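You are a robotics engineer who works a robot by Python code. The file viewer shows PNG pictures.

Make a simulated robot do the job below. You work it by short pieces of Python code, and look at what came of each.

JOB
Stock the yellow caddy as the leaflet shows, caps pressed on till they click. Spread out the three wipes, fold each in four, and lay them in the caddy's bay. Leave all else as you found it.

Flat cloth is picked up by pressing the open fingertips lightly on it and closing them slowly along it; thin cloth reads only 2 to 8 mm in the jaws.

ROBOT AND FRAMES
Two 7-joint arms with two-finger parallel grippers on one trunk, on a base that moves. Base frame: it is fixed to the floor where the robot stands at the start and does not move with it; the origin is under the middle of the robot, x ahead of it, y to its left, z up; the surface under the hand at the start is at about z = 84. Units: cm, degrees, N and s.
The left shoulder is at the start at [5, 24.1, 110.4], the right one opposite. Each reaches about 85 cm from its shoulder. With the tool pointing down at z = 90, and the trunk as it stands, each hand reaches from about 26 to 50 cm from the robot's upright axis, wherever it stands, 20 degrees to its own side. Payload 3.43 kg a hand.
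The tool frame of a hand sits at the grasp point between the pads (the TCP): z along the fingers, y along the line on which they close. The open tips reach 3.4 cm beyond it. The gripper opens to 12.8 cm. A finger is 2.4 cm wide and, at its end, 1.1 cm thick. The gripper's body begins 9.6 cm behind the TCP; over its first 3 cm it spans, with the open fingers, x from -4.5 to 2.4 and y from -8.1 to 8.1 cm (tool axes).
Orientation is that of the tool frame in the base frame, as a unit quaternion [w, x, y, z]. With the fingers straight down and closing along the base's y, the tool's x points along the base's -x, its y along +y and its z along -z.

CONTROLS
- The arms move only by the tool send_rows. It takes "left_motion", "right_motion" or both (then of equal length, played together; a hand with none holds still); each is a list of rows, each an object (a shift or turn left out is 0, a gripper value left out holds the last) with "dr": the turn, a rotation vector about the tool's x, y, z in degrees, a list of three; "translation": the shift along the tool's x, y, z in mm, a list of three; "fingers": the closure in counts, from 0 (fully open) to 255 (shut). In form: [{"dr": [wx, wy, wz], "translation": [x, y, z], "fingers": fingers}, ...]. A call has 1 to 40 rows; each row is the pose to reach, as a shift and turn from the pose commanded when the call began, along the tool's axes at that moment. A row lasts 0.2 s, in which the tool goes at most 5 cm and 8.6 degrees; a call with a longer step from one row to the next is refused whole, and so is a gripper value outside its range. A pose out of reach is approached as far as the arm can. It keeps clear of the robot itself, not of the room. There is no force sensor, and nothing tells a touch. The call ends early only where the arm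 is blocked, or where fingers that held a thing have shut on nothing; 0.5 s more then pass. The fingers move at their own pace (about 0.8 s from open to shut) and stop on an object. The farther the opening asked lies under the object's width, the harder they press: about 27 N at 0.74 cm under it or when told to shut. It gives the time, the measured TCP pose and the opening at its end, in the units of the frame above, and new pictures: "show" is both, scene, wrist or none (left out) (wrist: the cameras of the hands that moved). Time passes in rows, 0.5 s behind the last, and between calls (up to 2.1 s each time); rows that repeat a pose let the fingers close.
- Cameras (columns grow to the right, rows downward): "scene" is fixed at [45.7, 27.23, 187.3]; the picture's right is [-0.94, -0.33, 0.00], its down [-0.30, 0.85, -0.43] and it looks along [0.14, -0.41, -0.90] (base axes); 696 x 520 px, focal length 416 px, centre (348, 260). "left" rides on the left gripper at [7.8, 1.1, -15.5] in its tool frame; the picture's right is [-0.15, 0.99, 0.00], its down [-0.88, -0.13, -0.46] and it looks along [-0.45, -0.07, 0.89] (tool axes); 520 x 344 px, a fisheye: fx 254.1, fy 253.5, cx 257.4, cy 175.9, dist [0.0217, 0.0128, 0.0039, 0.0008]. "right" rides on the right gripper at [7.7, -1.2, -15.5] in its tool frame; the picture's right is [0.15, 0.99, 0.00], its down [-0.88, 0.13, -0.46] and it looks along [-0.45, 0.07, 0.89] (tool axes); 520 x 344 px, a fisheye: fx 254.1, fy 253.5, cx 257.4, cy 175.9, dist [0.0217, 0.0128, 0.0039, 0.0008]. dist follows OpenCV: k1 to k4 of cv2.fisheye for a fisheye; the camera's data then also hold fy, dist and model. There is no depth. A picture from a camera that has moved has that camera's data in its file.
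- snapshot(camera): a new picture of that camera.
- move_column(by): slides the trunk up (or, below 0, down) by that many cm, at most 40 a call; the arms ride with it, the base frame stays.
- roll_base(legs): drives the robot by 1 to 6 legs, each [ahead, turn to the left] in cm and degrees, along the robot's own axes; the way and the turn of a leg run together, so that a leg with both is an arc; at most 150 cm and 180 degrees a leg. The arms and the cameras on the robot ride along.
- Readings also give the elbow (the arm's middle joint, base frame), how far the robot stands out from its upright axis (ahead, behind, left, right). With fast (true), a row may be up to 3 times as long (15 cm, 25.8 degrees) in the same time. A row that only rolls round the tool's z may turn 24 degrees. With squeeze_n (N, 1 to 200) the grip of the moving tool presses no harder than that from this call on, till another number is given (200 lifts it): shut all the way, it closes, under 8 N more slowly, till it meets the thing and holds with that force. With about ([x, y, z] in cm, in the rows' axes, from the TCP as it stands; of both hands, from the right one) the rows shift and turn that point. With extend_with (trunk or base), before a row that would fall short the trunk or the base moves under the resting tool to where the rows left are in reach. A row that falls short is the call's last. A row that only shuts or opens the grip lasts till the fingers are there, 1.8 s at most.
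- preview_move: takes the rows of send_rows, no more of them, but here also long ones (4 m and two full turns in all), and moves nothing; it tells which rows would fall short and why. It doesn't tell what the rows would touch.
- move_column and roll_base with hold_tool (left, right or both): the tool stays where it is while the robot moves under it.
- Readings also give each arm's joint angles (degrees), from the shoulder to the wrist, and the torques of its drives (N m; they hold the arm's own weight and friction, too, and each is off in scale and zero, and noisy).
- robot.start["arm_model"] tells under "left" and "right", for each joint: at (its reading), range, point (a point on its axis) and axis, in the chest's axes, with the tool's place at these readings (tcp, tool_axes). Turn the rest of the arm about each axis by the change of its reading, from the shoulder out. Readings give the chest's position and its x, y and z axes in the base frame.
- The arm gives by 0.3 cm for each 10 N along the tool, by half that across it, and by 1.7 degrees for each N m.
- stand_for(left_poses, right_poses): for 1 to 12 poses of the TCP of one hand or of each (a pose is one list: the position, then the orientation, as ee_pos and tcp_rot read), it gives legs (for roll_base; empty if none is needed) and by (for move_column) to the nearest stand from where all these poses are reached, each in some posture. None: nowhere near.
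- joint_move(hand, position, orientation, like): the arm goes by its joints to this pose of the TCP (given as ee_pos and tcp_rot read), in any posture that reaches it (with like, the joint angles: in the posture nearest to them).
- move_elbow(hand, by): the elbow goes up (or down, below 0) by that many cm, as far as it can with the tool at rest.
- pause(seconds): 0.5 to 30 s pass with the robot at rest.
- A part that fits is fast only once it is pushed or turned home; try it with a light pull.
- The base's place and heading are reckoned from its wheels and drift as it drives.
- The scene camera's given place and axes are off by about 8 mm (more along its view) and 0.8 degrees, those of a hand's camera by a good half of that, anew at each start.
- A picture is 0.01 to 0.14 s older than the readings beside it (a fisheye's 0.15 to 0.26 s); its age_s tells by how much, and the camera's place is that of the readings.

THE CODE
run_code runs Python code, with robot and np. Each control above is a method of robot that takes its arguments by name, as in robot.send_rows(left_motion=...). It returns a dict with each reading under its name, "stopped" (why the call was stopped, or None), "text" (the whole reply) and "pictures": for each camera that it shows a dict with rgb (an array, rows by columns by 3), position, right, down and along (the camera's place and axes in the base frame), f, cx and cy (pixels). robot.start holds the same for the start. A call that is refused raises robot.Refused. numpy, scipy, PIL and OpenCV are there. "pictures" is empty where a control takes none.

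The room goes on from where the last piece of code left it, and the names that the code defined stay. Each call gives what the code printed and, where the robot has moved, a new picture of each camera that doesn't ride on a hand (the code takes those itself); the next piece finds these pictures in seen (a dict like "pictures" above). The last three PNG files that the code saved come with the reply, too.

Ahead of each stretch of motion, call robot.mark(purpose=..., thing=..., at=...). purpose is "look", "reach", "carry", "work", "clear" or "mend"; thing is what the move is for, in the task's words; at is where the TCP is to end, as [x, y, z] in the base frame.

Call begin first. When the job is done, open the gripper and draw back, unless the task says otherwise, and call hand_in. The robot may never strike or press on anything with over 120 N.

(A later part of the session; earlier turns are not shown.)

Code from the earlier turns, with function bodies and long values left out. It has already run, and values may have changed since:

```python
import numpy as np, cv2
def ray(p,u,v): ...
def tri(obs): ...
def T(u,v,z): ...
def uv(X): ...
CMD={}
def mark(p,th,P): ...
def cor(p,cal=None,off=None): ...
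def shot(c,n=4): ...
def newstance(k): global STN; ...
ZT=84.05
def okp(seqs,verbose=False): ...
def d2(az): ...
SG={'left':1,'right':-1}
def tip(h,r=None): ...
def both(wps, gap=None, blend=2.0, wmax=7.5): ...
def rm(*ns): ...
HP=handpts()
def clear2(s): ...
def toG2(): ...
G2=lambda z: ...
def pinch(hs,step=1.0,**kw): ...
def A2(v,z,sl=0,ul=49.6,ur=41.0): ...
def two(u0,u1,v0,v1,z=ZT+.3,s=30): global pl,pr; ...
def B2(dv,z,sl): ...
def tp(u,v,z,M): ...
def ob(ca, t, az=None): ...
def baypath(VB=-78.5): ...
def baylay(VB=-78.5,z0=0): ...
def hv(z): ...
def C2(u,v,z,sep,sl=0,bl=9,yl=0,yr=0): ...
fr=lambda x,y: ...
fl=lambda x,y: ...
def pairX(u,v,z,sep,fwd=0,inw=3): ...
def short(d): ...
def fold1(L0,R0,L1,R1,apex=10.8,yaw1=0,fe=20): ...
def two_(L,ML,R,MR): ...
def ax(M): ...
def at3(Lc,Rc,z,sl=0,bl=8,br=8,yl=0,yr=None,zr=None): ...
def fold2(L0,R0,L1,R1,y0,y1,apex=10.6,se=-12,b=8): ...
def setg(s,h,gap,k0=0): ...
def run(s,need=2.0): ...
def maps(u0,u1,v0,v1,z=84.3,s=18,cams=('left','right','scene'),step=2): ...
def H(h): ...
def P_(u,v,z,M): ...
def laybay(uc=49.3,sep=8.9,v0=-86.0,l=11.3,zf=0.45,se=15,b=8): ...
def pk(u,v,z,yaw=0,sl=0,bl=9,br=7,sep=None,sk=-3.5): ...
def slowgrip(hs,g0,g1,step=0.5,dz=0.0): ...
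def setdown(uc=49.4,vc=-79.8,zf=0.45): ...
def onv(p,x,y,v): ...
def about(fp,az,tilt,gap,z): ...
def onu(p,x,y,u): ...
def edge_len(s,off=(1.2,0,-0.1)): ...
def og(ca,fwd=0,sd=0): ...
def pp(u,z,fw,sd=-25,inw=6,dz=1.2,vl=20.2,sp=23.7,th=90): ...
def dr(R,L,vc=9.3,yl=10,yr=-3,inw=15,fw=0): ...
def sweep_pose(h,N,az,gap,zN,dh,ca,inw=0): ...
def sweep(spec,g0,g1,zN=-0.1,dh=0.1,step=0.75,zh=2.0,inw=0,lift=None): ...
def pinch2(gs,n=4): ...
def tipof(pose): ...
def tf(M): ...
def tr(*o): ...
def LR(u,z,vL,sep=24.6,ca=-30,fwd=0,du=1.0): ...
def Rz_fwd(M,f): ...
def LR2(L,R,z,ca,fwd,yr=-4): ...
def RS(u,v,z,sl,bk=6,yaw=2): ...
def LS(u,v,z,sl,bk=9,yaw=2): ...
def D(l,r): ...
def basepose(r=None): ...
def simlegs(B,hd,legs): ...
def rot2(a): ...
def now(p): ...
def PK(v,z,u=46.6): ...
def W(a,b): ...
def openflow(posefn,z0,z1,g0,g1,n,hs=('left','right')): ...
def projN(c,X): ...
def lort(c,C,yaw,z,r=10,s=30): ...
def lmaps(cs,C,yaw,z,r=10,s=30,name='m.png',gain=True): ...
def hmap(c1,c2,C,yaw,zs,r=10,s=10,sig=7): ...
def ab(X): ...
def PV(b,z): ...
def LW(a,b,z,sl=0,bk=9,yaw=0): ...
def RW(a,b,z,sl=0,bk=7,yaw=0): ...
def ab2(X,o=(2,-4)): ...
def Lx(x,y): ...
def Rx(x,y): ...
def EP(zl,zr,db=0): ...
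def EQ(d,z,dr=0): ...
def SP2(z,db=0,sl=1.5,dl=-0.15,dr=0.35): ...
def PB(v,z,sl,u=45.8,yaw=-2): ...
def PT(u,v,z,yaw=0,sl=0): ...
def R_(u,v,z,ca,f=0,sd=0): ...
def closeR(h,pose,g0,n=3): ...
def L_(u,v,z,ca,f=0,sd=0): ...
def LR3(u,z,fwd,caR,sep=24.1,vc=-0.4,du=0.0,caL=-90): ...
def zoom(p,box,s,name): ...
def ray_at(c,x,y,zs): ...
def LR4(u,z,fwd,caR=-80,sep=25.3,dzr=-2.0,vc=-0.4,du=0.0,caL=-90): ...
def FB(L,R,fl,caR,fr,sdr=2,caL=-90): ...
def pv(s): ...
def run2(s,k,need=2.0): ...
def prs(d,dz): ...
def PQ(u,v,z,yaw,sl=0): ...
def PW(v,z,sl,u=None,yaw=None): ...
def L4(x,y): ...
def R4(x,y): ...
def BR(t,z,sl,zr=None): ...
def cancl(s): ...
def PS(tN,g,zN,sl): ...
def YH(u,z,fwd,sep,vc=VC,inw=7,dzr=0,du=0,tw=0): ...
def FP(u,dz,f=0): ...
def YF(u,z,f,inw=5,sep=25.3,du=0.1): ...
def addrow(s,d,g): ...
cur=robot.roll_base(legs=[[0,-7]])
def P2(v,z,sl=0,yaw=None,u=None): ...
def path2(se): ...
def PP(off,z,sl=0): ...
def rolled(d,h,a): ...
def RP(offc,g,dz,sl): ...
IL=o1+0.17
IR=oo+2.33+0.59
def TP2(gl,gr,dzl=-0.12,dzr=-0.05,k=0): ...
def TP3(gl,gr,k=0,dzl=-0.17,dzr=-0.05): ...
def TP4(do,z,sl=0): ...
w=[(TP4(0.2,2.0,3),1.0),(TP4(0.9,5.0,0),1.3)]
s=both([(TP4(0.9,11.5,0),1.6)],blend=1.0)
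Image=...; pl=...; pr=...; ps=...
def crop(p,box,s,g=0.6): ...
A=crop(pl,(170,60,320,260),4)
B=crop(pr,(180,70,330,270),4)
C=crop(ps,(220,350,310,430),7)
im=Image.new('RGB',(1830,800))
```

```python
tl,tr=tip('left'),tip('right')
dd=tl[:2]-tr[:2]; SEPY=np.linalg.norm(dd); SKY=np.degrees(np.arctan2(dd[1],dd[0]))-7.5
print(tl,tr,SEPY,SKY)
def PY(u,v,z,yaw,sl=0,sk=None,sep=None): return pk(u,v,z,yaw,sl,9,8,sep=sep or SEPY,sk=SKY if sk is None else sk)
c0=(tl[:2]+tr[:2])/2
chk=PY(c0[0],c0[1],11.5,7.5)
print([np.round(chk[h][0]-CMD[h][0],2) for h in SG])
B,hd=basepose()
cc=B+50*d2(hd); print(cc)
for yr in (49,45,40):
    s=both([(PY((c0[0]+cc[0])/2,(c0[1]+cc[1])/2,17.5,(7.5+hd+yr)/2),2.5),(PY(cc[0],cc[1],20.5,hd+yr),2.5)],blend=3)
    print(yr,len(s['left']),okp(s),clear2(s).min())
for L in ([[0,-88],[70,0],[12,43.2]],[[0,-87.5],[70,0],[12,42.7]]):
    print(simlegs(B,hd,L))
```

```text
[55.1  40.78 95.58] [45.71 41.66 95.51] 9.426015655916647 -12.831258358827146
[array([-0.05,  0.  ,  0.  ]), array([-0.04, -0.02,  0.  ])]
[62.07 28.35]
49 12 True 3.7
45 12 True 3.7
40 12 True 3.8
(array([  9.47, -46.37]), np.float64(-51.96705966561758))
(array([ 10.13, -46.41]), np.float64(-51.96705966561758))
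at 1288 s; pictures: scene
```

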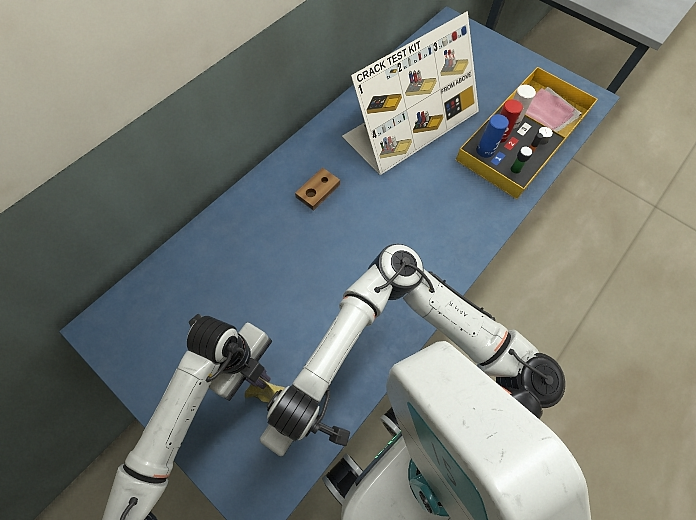

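```python
yr=49
s=both([(PY((c0[0]+cc[0])/2,(c0[1]+cc[1])/2,17.5,(7.5+hd+yr)/2),2.5),(PY(cc[0],cc[1],20.5,hd+yr),2.5)],blend=3)
mark('carry','yellow wipe',s['left'][-1][0])
if run(s):
    print(cur['left_elbow'],cur['right_elbow'],cur['stands out'],uv(np.array(cur['left_elbow'])),uv(np.array(cur['right_elbow'])))
    pl=shot('left');pr=shot('right')
    A=crop(pl,(170,60,320,260),4);B_=crop(pr,(180,70,330,270),4)
    im=Image.new('RGB',(1200,800));im.paste(A,(0,0));im.paste(B_,(600,0));im.save('w.png')
```

```text
t 1291.1 stopped None
  left [ 66.58  30.89 107.86] err [-0.01 -0.1  -0.05] 0.3deg gap 0.45 [113.   3. -93.  43. -64. 106.  94.]
  right [ 57.64  25.75 107.88] err [ 0.04 -0.   -0.04] 0.2deg gap 1.09 [ 108.   17.  -75.   85.  -77.  104. -157.]
[65.3, 31.8, 122.5] [38.5, -16.5, 120.0] [64.0, 28.0, 30.0, 38.0] [ 48.7   53.89 122.5 ] [ 41.88  -0.93 120.  ]
at 1292 s; pictures: scene, w.png
```

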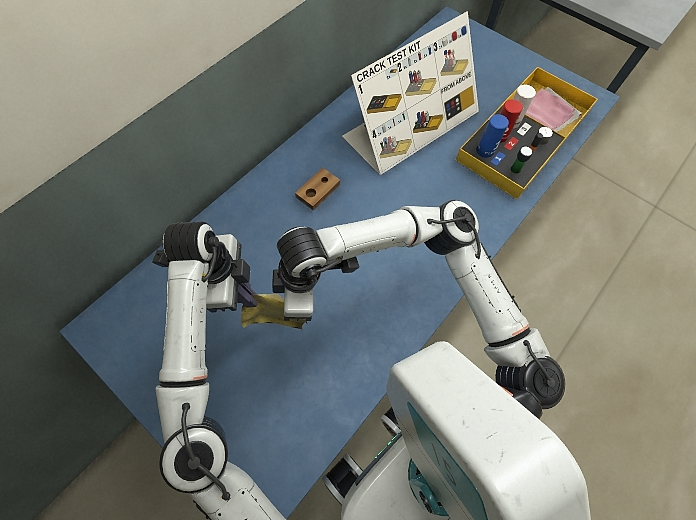

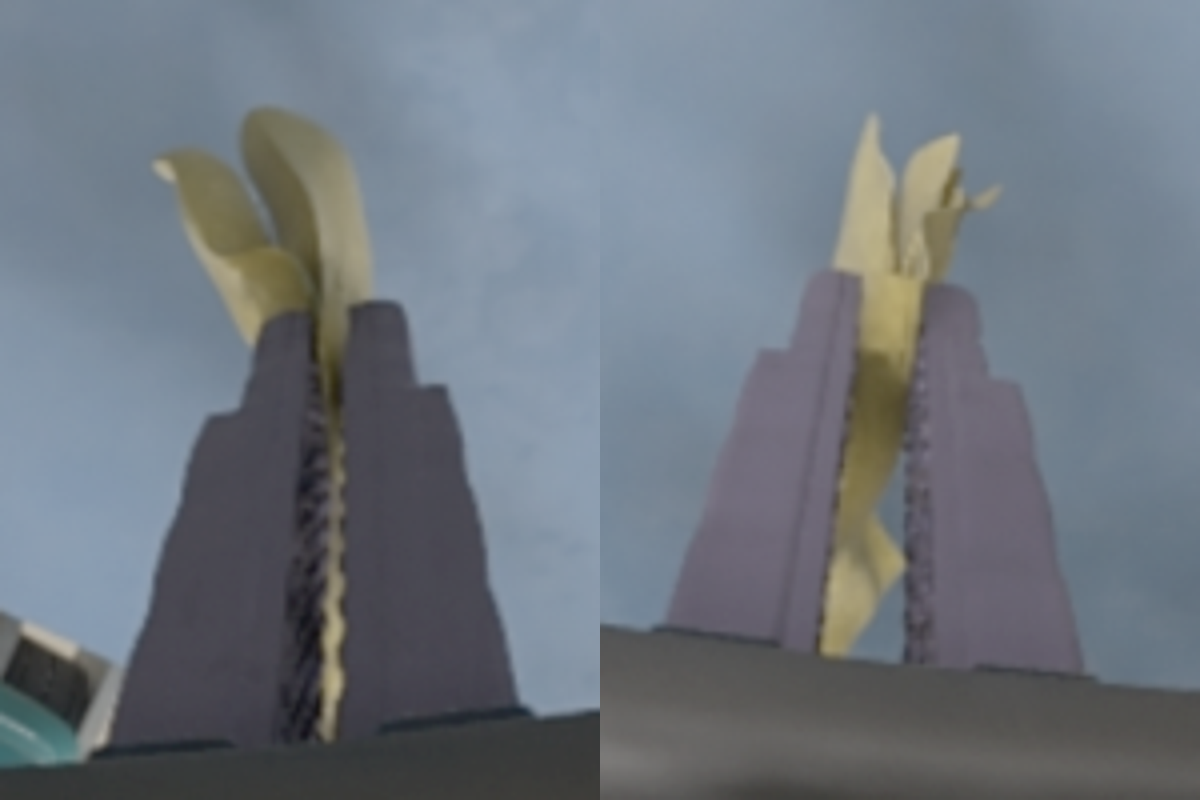

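```python
legs=[[0,-87.8],[70,0],[12,43.0]]
Bn,hn=simlegs(B,hd,legs); e=Bn+50*d2(hn)
mark('carry','yellow wipe',T(e[0],e[1],ZT+24))
cur=robot.roll_base(legs=legs); print(cur['stopped']); newstance(18)
print(basepose(),tip('left'),tip('right'),cur['left_finger_gap'],cur['right_finger_gap'])
maps(30,64,-98,-58,z=89.3,cams=('left','right'))
A=crop(pl,(0,0,520,344),2,0.8);B_=crop(pr,(0,0,520,344),2,0.8)
im=Image.new('RGB',(1040,1376));im.paste(A,(0,0));im.paste(B_,(0,688));im.save('w.png')
```

```text
None
(array([  5.96, -44.84]), np.float64(-53.86705966561759)) [ 39.88 -86.33 104.53] [ 30.98 -83.41 104.52] 0.45 1.09
at 1302 s; pictures: scene, abc.png, w.png
```

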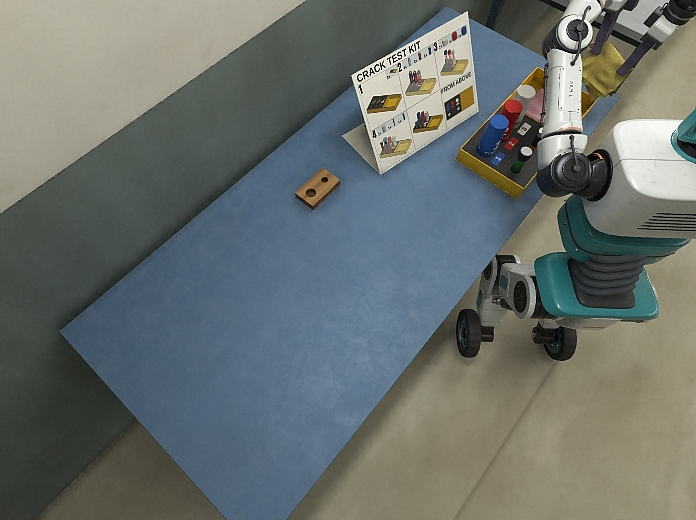

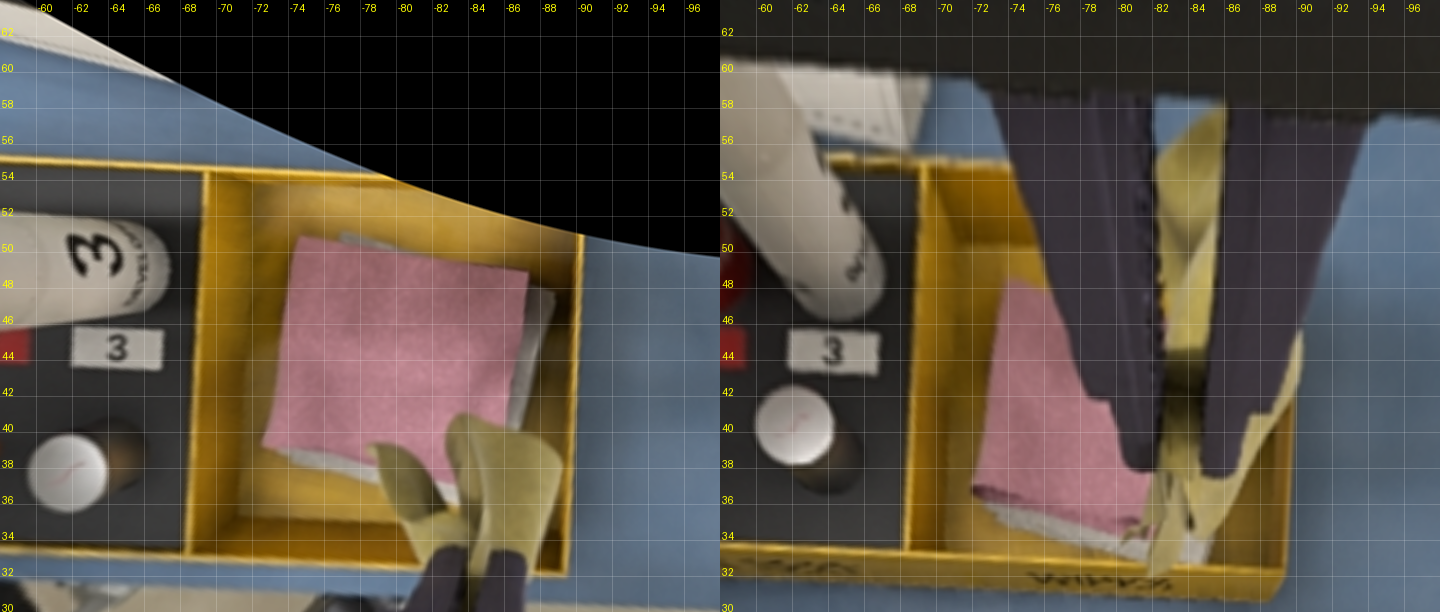

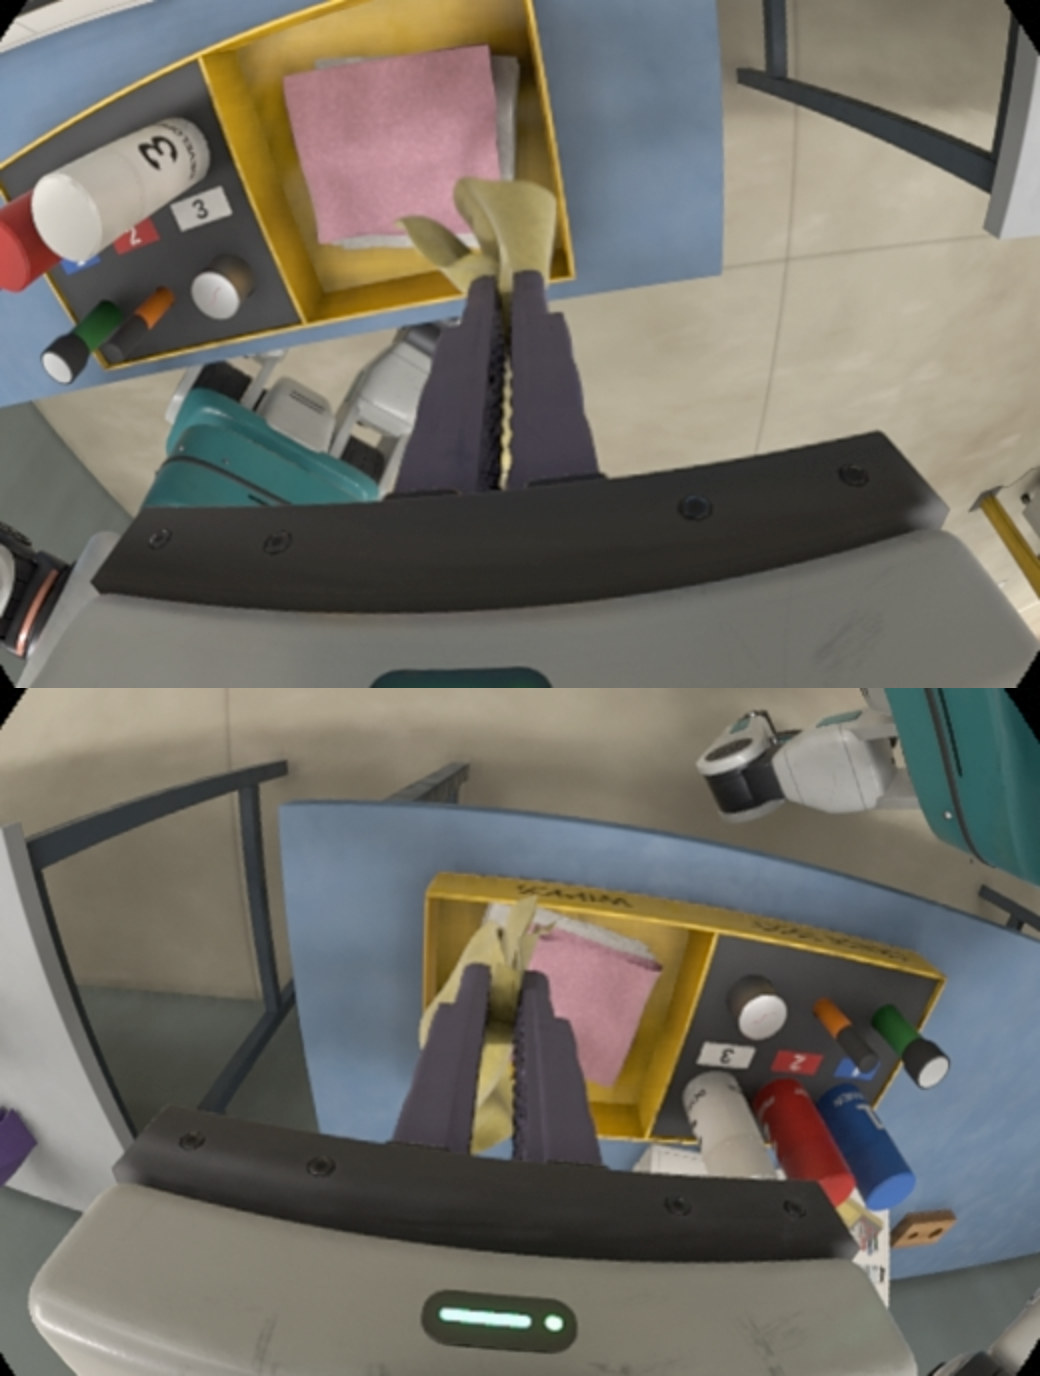

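```python
ps=shot('scene')
C=crop(ps,(560,0,680,120),8,0.8); C.save('w.png')
maps(30,58,-94,-64,z=86.2,cams=('left','right'),s=22)
```

```text
at 1302 s; pictures: w.png, abc.png
```

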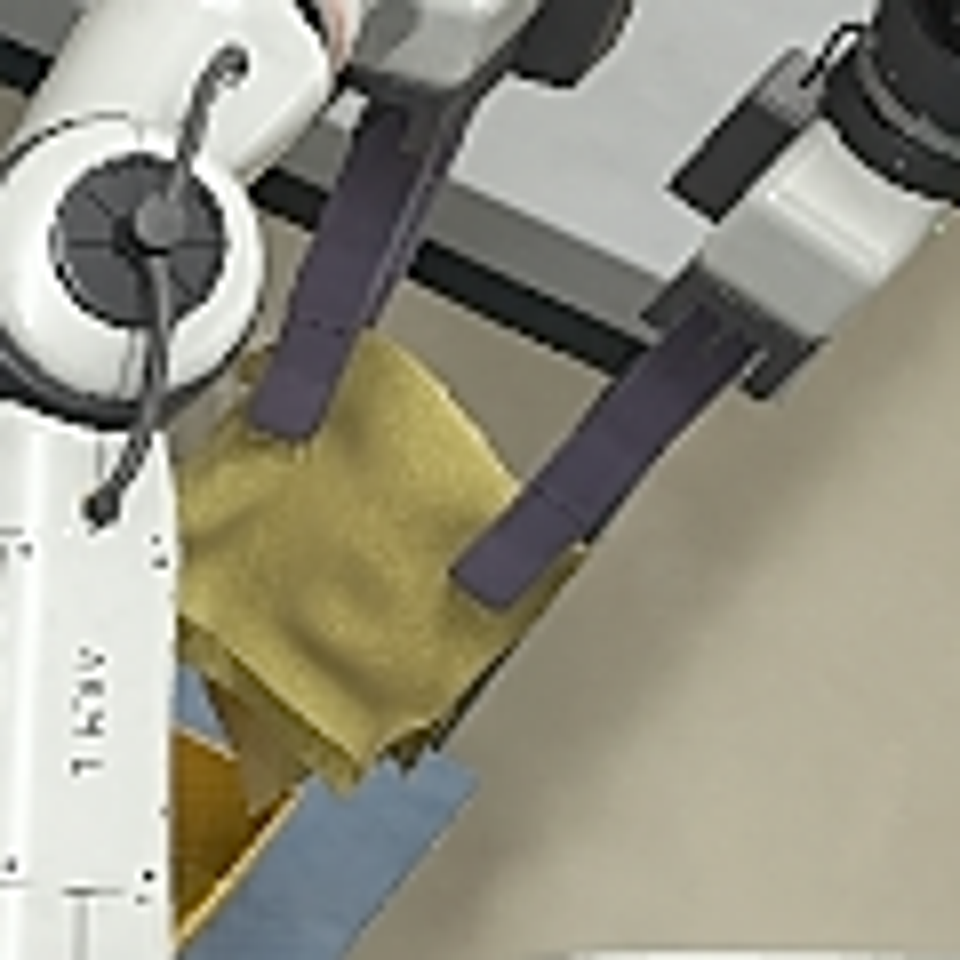

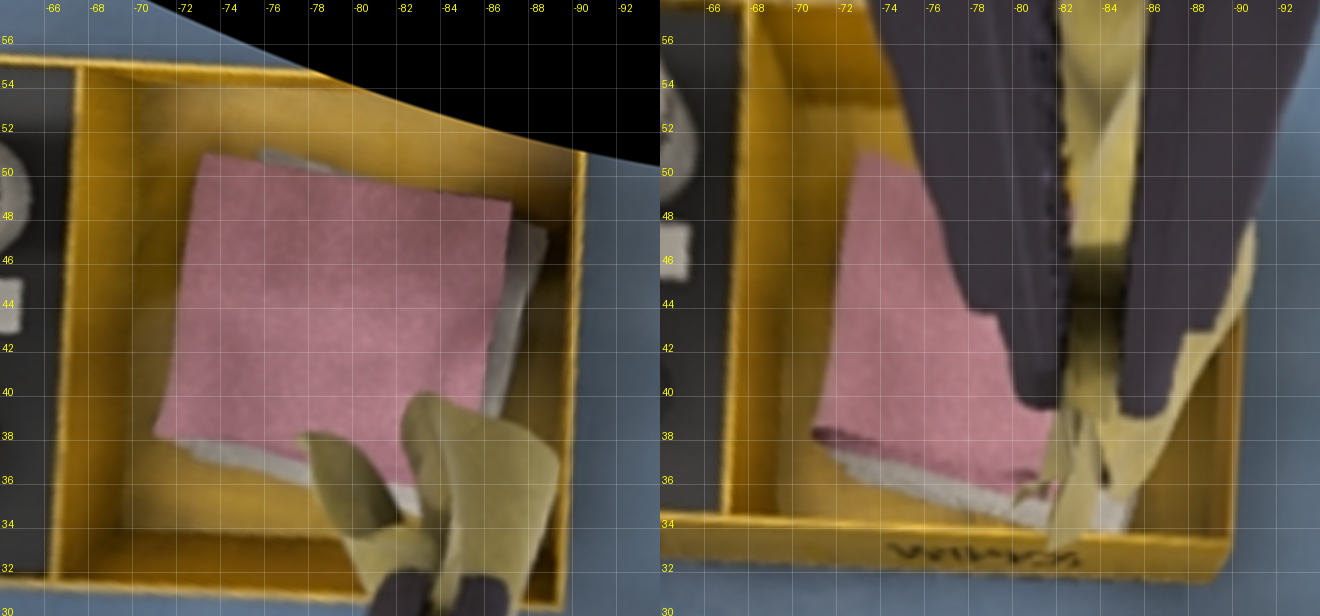

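```python
cs=cor(ps)
def sp(x,y): return 560+x/8-0.5+0.0, y/8-0.5
def rr(x,y):
    o,d=ray(cs,*sp(x,y)); return np.array(o),np.array(d)
def atz(x,y,z):
    o,d=rr(x,y); return o+d*(z-o[2])/d[2]
a=atz(283,436,104.5);b=atz(477,595,104.5); print(uv(a),uv(b),np.linalg.norm(a-b))
e=(a-b)/np.linalg.norm(a-b); nrm=np.cross(e,[0,0,1.]); 
if nrm@(np.array(cs['position'])-a)<0: nrm=-nrm
for nm,(x,y) in dict(nearcorner1=(362,755),nearcorner2=(345,790),nearc3=(405,772),nearc4=(437,750),farend=(180,600),farend2=(180,635),ridgeL=(375,335),ridgeR=(520,490),nearTop=(585,545),farTop=(245,355)).items():
    o,d=rr(x,y); out=[]
    for off in (-1,0,1.5,3):
        t=((a+nrm*off-o)@nrm)/(d@nrm); X=o+t*d; out.append((round((X-(a+b)/2)@e,1),round(X[2]-104.5,1)))
    print(nm,[tuple(map(float,q)) for q in out])
cl=cor(pl);cr=cor(pr)
print('can',ray_at(cl,34,107.5,[16.3]))
print('rim',ray_at(cl,287,139,[5.3]),ray_at(cr,218,94,[5.3]),ray_at(cl,151,162,[5.3]),ray_at(cr,358,123,[5.3]),ray_at(cl,101,28,[5.3]),ray_at(cl,264,1,[5.3]))
```

```text
[ 45.97 -84.27 104.5 ] [ 37.15 -81.44 104.5 ] 9.259492610971128
nearcorner1 [(-4.3, -7.9), (-4.6, -7.1), (-5.2, -5.9), (-5.8, -4.8)]
nearcorner2 [(-4.5, -9.3), (-4.9, -8.5), (-5.5, -7.4), (-6.0, -6.2)]
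nearc3 [(-6.0, -7.3), (-6.3, -6.5), (-6.9, -5.4), (-7.4, -4.2)]
nearc4 [(-6.4, -5.9), (-6.8, -5.1), (-7.3, -4.0), (-7.9, -2.8)]
farend [(5.1, -7.9), (4.6, -7.1), (4.0, -5.9), (3.3, -4.8)]
farend2 [(4.3, -8.9), (3.9, -8.2), (3.2, -7.0), (2.6, -5.8)]
ridgeL [(4.2, 3.9), (3.7, 4.6), (3.1, 5.6), (2.4, 6.6)]
ridgeR [(-3.3, 2.9), (-3.7, 3.6), (-4.3, 4.6), (-4.8, 5.7)]
nearTop [(-6.3, 2.9), (-6.7, 3.5), (-7.2, 4.6), (-7.7, 5.6)]
farTop [(8.0, 0.6), (7.5, 1.4), (6.8, 2.4), (6.1, 3.5)]
can [array([ 49.2, -64.3, 100.4])]
rim [array([ 32. , -89.5,  89.4])] [array([ 30.9, -88.6,  89.4])] [array([ 33.2, -68.2,  89.4])] [array([ 33.6, -68.3,  89.4])] [array([ 54.4, -69.8,  89.4])] [array([ 50.8, -90.3,  89.4])]
at 1302 s; pictures: none, as the robot has not moved
```

```python
def cancl(s):
    out=[]
    for h in s:
        for P,M,g in s[h]:
            X=P+HP@M.T; Q=np.array([uv(x) for x in X[::3]])
            r=np.hypot(Q[:,0]-48.8,Q[:,1]+64.2)-3.2; dz=Q[:,2]-ZT-16.4
            out.append(np.min(np.where(dz>0,np.hypot(np.maximum(r,0),dz),r)))
    return round(min(out),2)
UB=43.0;YB=-2.5
def PX(v,z,sl,u=None,yaw=None,sk=2.5,sep=9.15): return pk(UB if u is None else u,v,z,YB if yaw is None else yaw,sl,9,8,sep=sep,sk=sk)
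for vv,sl in ((-95.5,-20),(-95,-17),(-94.3,-20),(-93.5,-20)):
    wa=[(PX(vv+3,17.5,-12,u=40.5,sk=-4,sep=9.3),2.5),(PX(vv,13,sl),2.0),(PX(vv+0.8,10.3,sl),1.5)]
    s=both(wa,blend=2); print(vv,sl,len(s['left']),okp(s),clear2(s).min(),cancl(s))
```

```text
-95.5 -20 11 True 3.6 15.5
-95 -17 11 True 3.6 15.81
-94.3 -20 11 True 3.6 14.38
-93.5 -20 10 True 3.6 13.64
at 1302 s; pictures: scene
```

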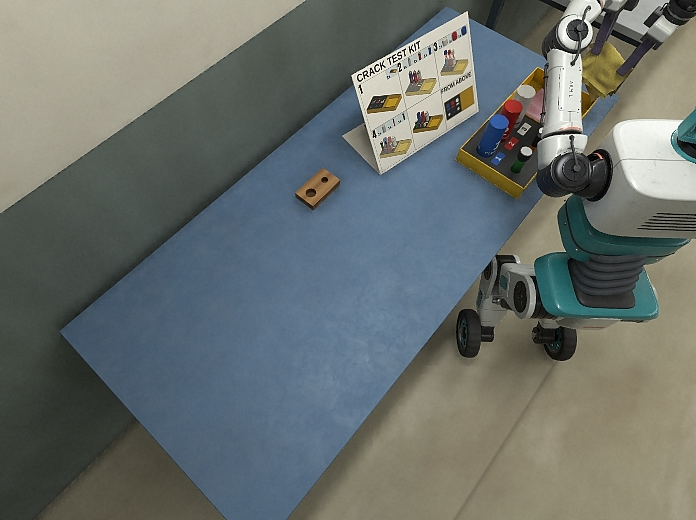

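```python
vv,sl=-95.3,-18
wa=[(PX(vv+3,17.5,-12,u=40.5,sk=-4,sep=9.3),2.5),(PX(vv,13,sl),2.0),(PX(vv+1.0,10.4,sl),1.5)]
s=both(wa,blend=2)
mark('carry','yellow wipe',s['left'][-1][0])
def look2(box1=(130,20,390,260),box2=(130,20,390,260),s=3):
    global pl,pr
    pl=shot('left');pr=shot('right')
    A=crop(pl,box1,s,0.8);B_=crop(pr,box2,s,0.8)
    im=Image.new('RGB',(A.width+B_.width,max(A.height,B_.height)));im.paste(A,(0,0));im.paste(B_,(A.width,0));im.save('w.png')
if run(s):
    look2(); ps=shot('scene'); crop(ps,(510,0,650,140),6,0.8).save('s.png')
```

```text
t 1304.7 stopped None
  left [ 48.19 -93.36  97.64] err [ 0.09 -0.07 -0.01] 0.3deg gap 0.45 [101.  11. -94.  47. -72.  79.  85.]
  right [ 38.04 -93.28  97.63] err [ 0.09 -0.04 -0.02] 0.2deg gap 1.09 [ 101.    9.  -89.   73. -100.   91. -170.]
at 1305 s; pictures: scene, w.png, s.png
```

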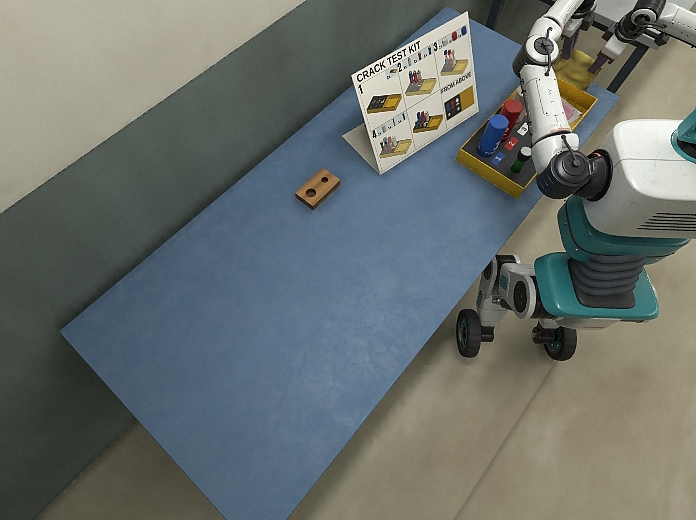

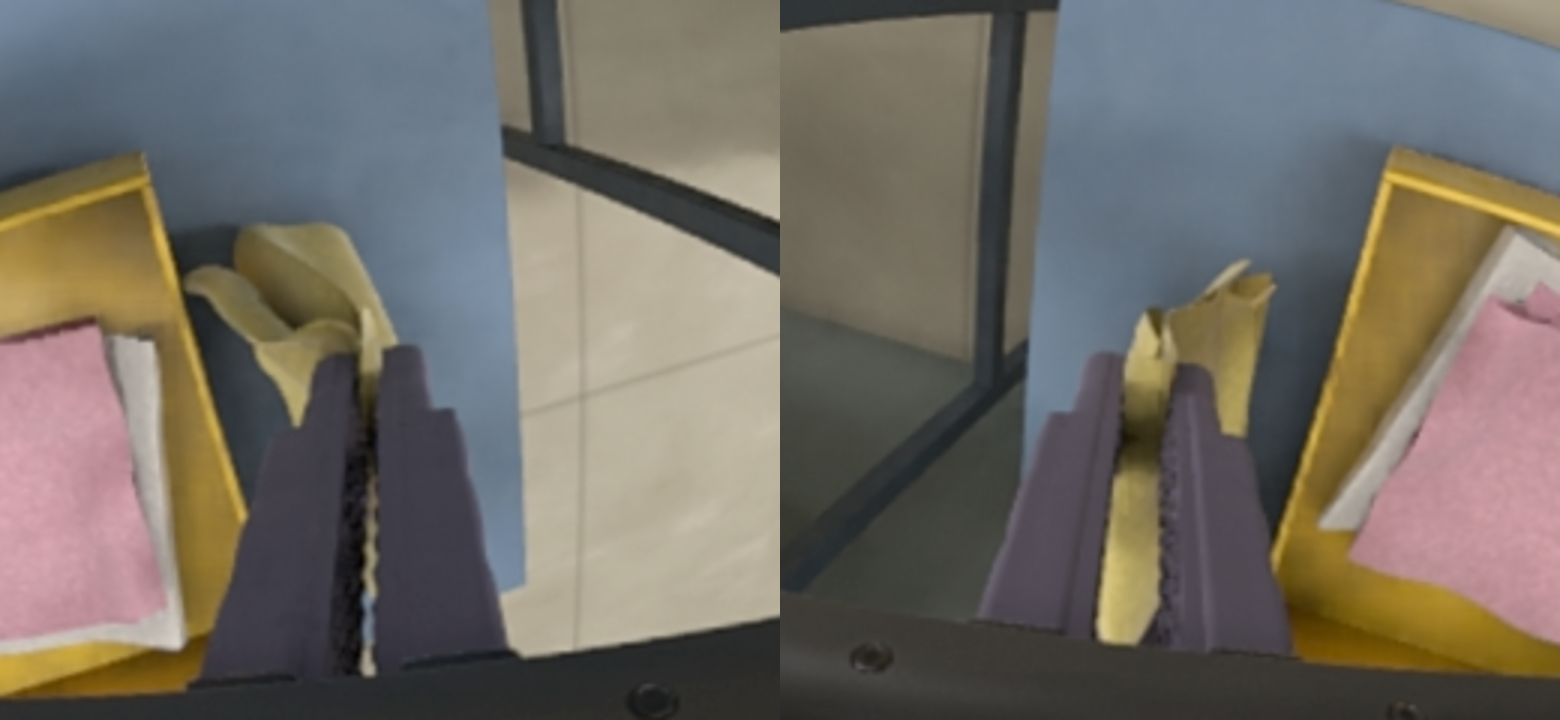

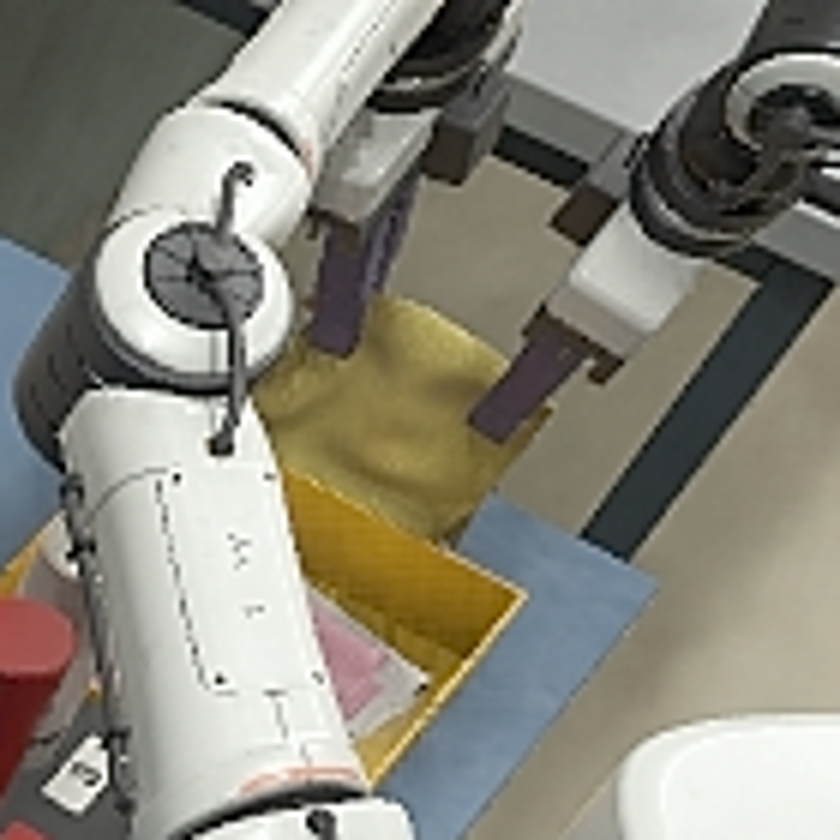

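```python
wb=[(PX(-90.0,8.7,-13),1.5),(PX(-86.6,6.8,-9),1.5),(PX(-84.3,5.4,-6),1.2)]
s=both(wb,blend=1.5); print(cancl(s))
mark('carry','yellow wipe',s['left'][-1][0])
if run(s):
    look2(); ps=shot('scene'); crop(ps,(510,0,650,140),6,0.8).save('s.png')
```

```text
7.62
t 1306.9 stopped None
  left [ 48.18 -83.94  92.77] err [ 0.07  0.03 -0.02] 0.1deg gap 0.45 [100.  23. -98.  68. -72.  84.  94.]
  right [ 38.03 -83.9   92.83] err [0.07 0.03 0.03] 0.3deg gap 1.09 [  95.    8.  -86.   81.  -94.   90. -159.]
at 1307 s; pictures: scene, w.png, s.png
```

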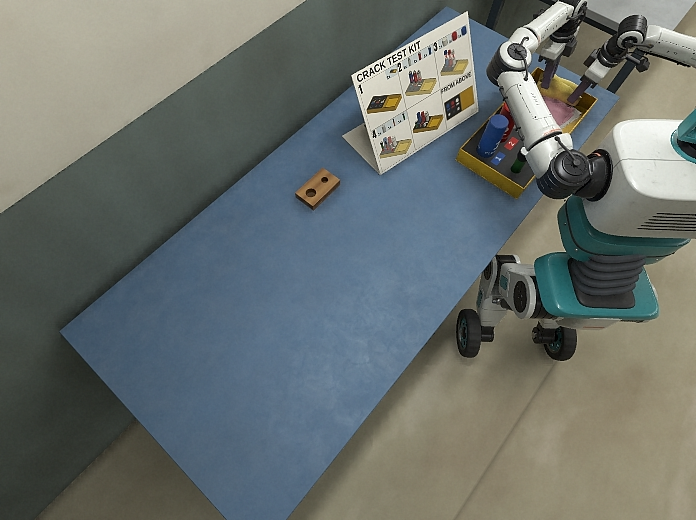

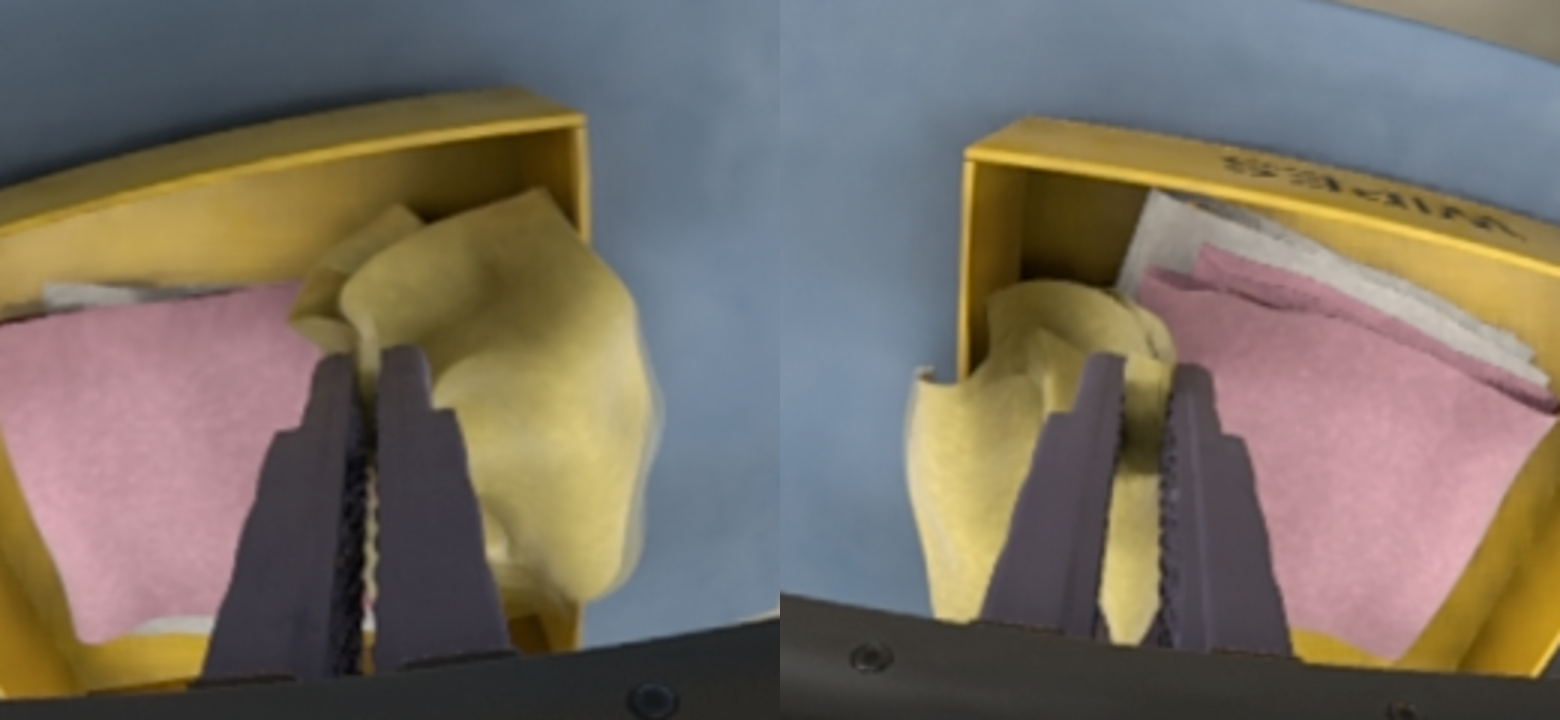

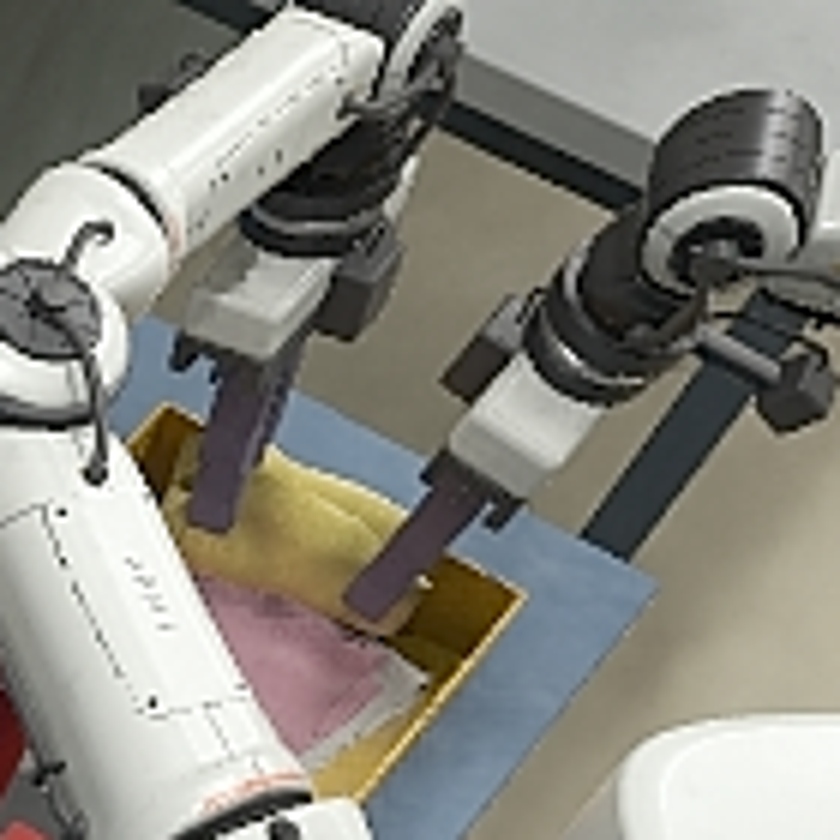

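```python
wc=[(PX(-81.3,4.8,-6),1.0),(PX(-79.7,3.9,-7),0.8)]
s=both(wc,blend=1.0); print(cancl(s))
mark('carry','yellow wipe',s['left'][-1][0])
if run(s):
    look2(); ps=shot('scene'); crop(ps,(510,20,650,160),6,0.8).save('s.png')
    maps(30,58,-94,-64,z=86.6,cams=('left','right'),s=22)
```

```text
2.73
t 1309.1 stopped None
  left [ 48.18 -79.32  91.23] err [ 0.07 -0.01 -0.06] 0.2deg gap 0.45 [100.  34. -98.  83. -74.  80.  99.]
  right [ 38.01 -79.29  91.28] err [ 0.06 -0.03 -0.01] 0.3deg gap 1.09 [  94.    5.  -88.   87.  -96.   89. -150.]
at 1309 s; pictures: scene, w.png, s.png, abc.png
```

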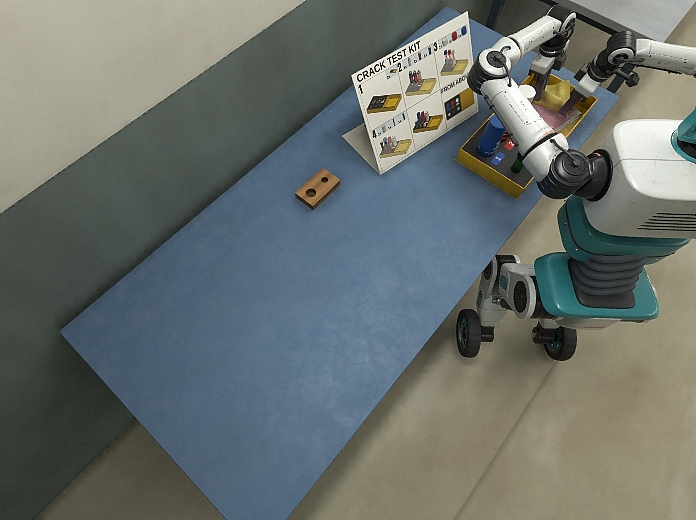

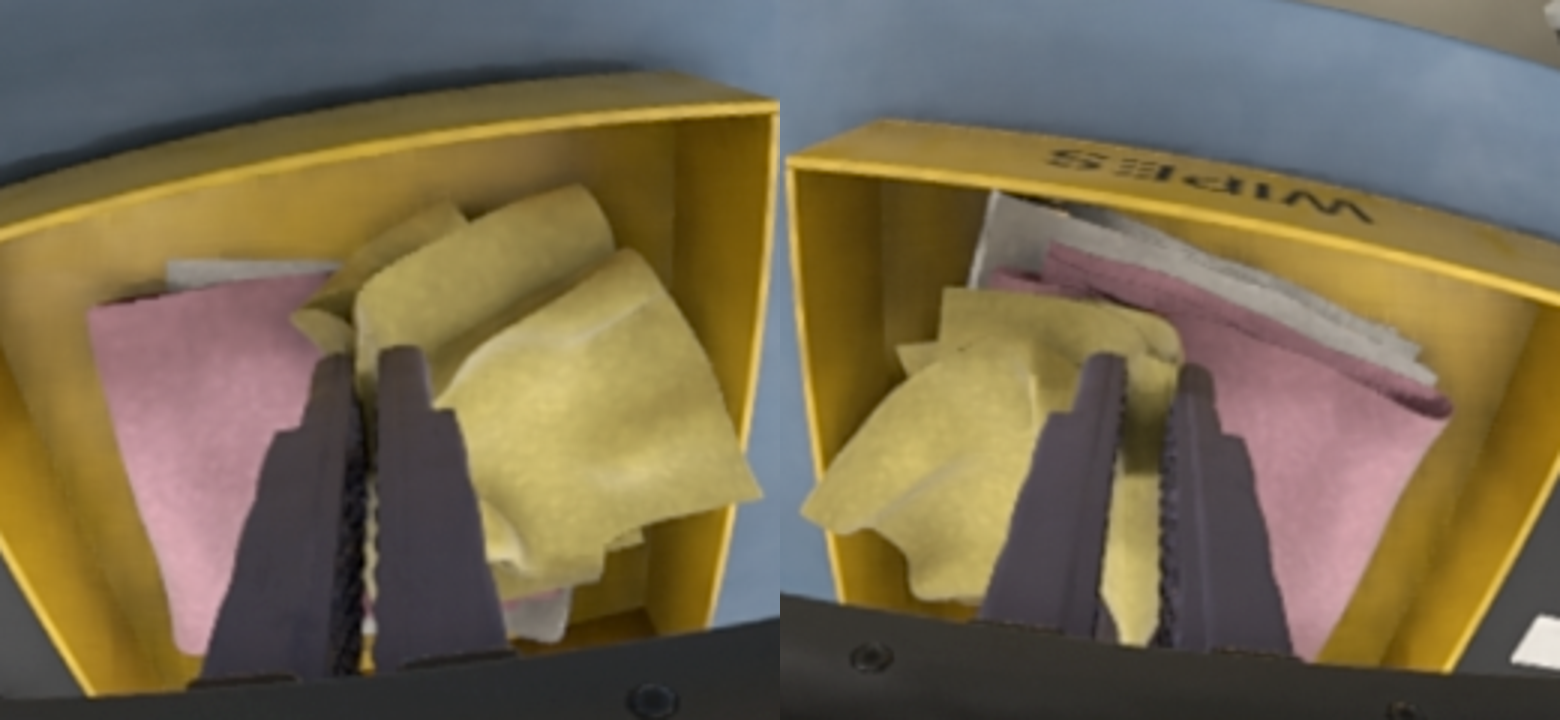

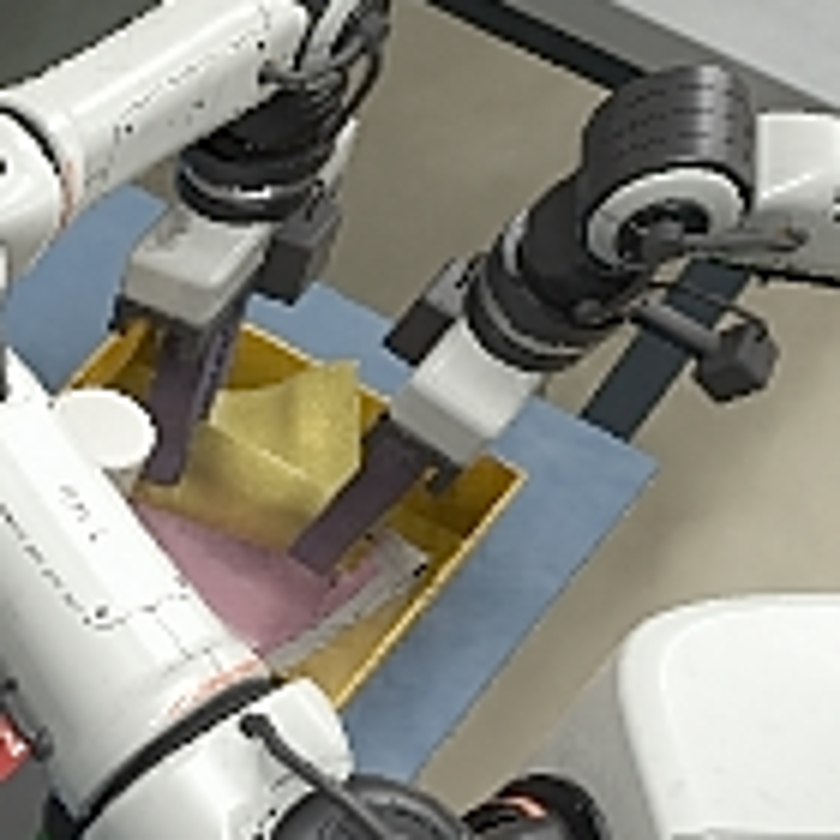

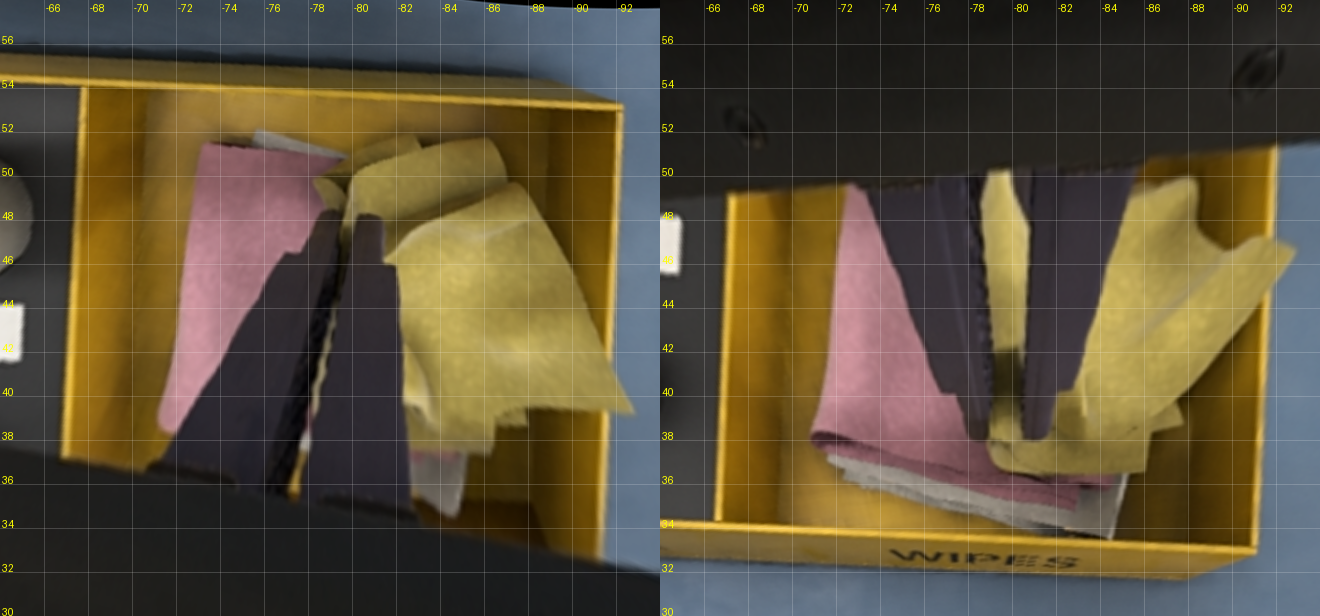

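```python
A=crop(pl,(215,65,395,235),5,0.8);B_=crop(pr,(125,95,285,235),5,0.8)
im=Image.new('RGB',(1700,850));im.paste(A,(0,0));im.paste(B_,(900,0));im.save('w.png')
cl=cor(pl);cr=cor(pr)
def L3(x,y): return (cl,130+x/3-0.33,20+y/3-0.33)
def R3(x,y): return (cr,130+(x-780)/3-0.33,20+y/3-0.33)
for nm,a,b in (('corner',(762,497),(802,513)),('c2',(642,545),(897,347)),('c3',(600,580),(943,290)),('ridge',(633,250),(880,530)),('far',(585,185),(915,595))):
    X,e=tri([L3(*a),R3(*b)]); print(nm,uv(X)-[0,0,ZT],e)
```

```text
corner [ 43.04 -90.01   6.26] [0.09, 0.09]
c2 [ 38.69 -87.79   2.68] [0.1, 0.1]
c3 [ 36.86 -86.4    2.11] [0.11, 0.11]
ridge [ 48.38 -89.56   0.41] [0.93, 0.93]
far [ 51.   -87.9    1.21] [0.99, 0.99]
at 1309 s; pictures: w.png
```

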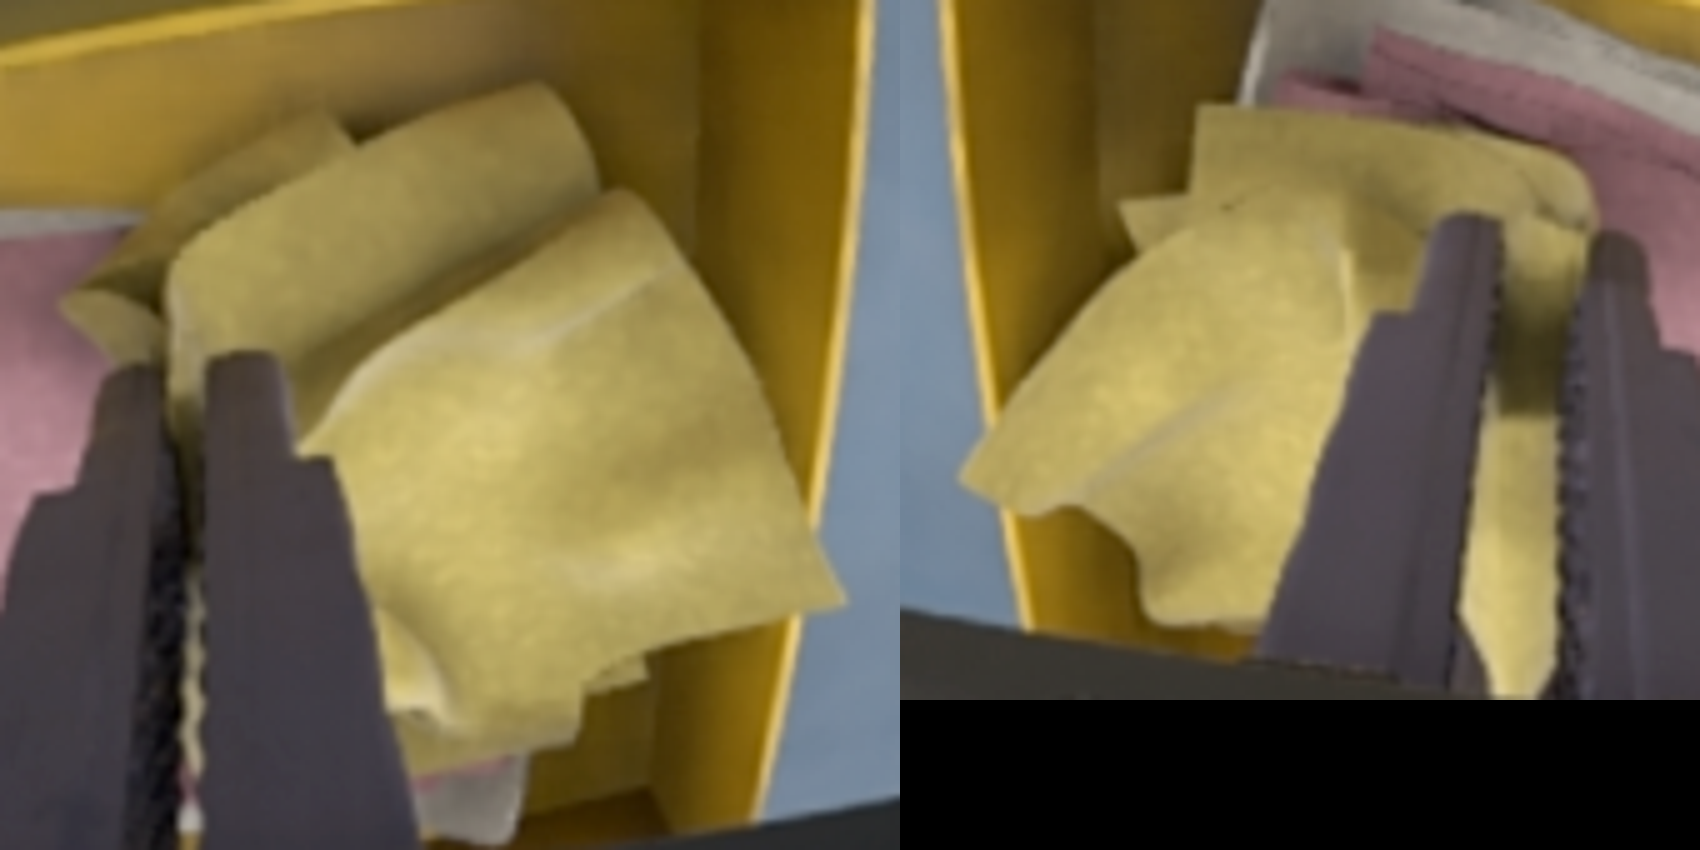

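```python
wd=[(PX(-77.9,3.9,-3),0.7)]
s=both(wd,blend=1.0); print(cancl(s))
mark('carry','yellow wipe',s['left'][-1][0])
if cancl(s)>1.2 and run(s):
    look2(); 
    maps(30,58,-94,-64,z=86.6,cams=('left','right'),s=22)
```

```text
1.78
t 1310.2 stopped None
  left [ 48.15 -77.76  91.33] err [ 0.04 -0.02  0.03] 0.3deg gap 0.45 [101.  33. -99.  83. -72.  84. 100.]
  right [ 37.97 -77.68  91.33] err [0.02 0.02 0.02] 0.2deg gap 1.09 [  93.    5.  -86.   87.  -94.   89. -150.]
at 1310 s; pictures: scene, w.png, abc.png
```

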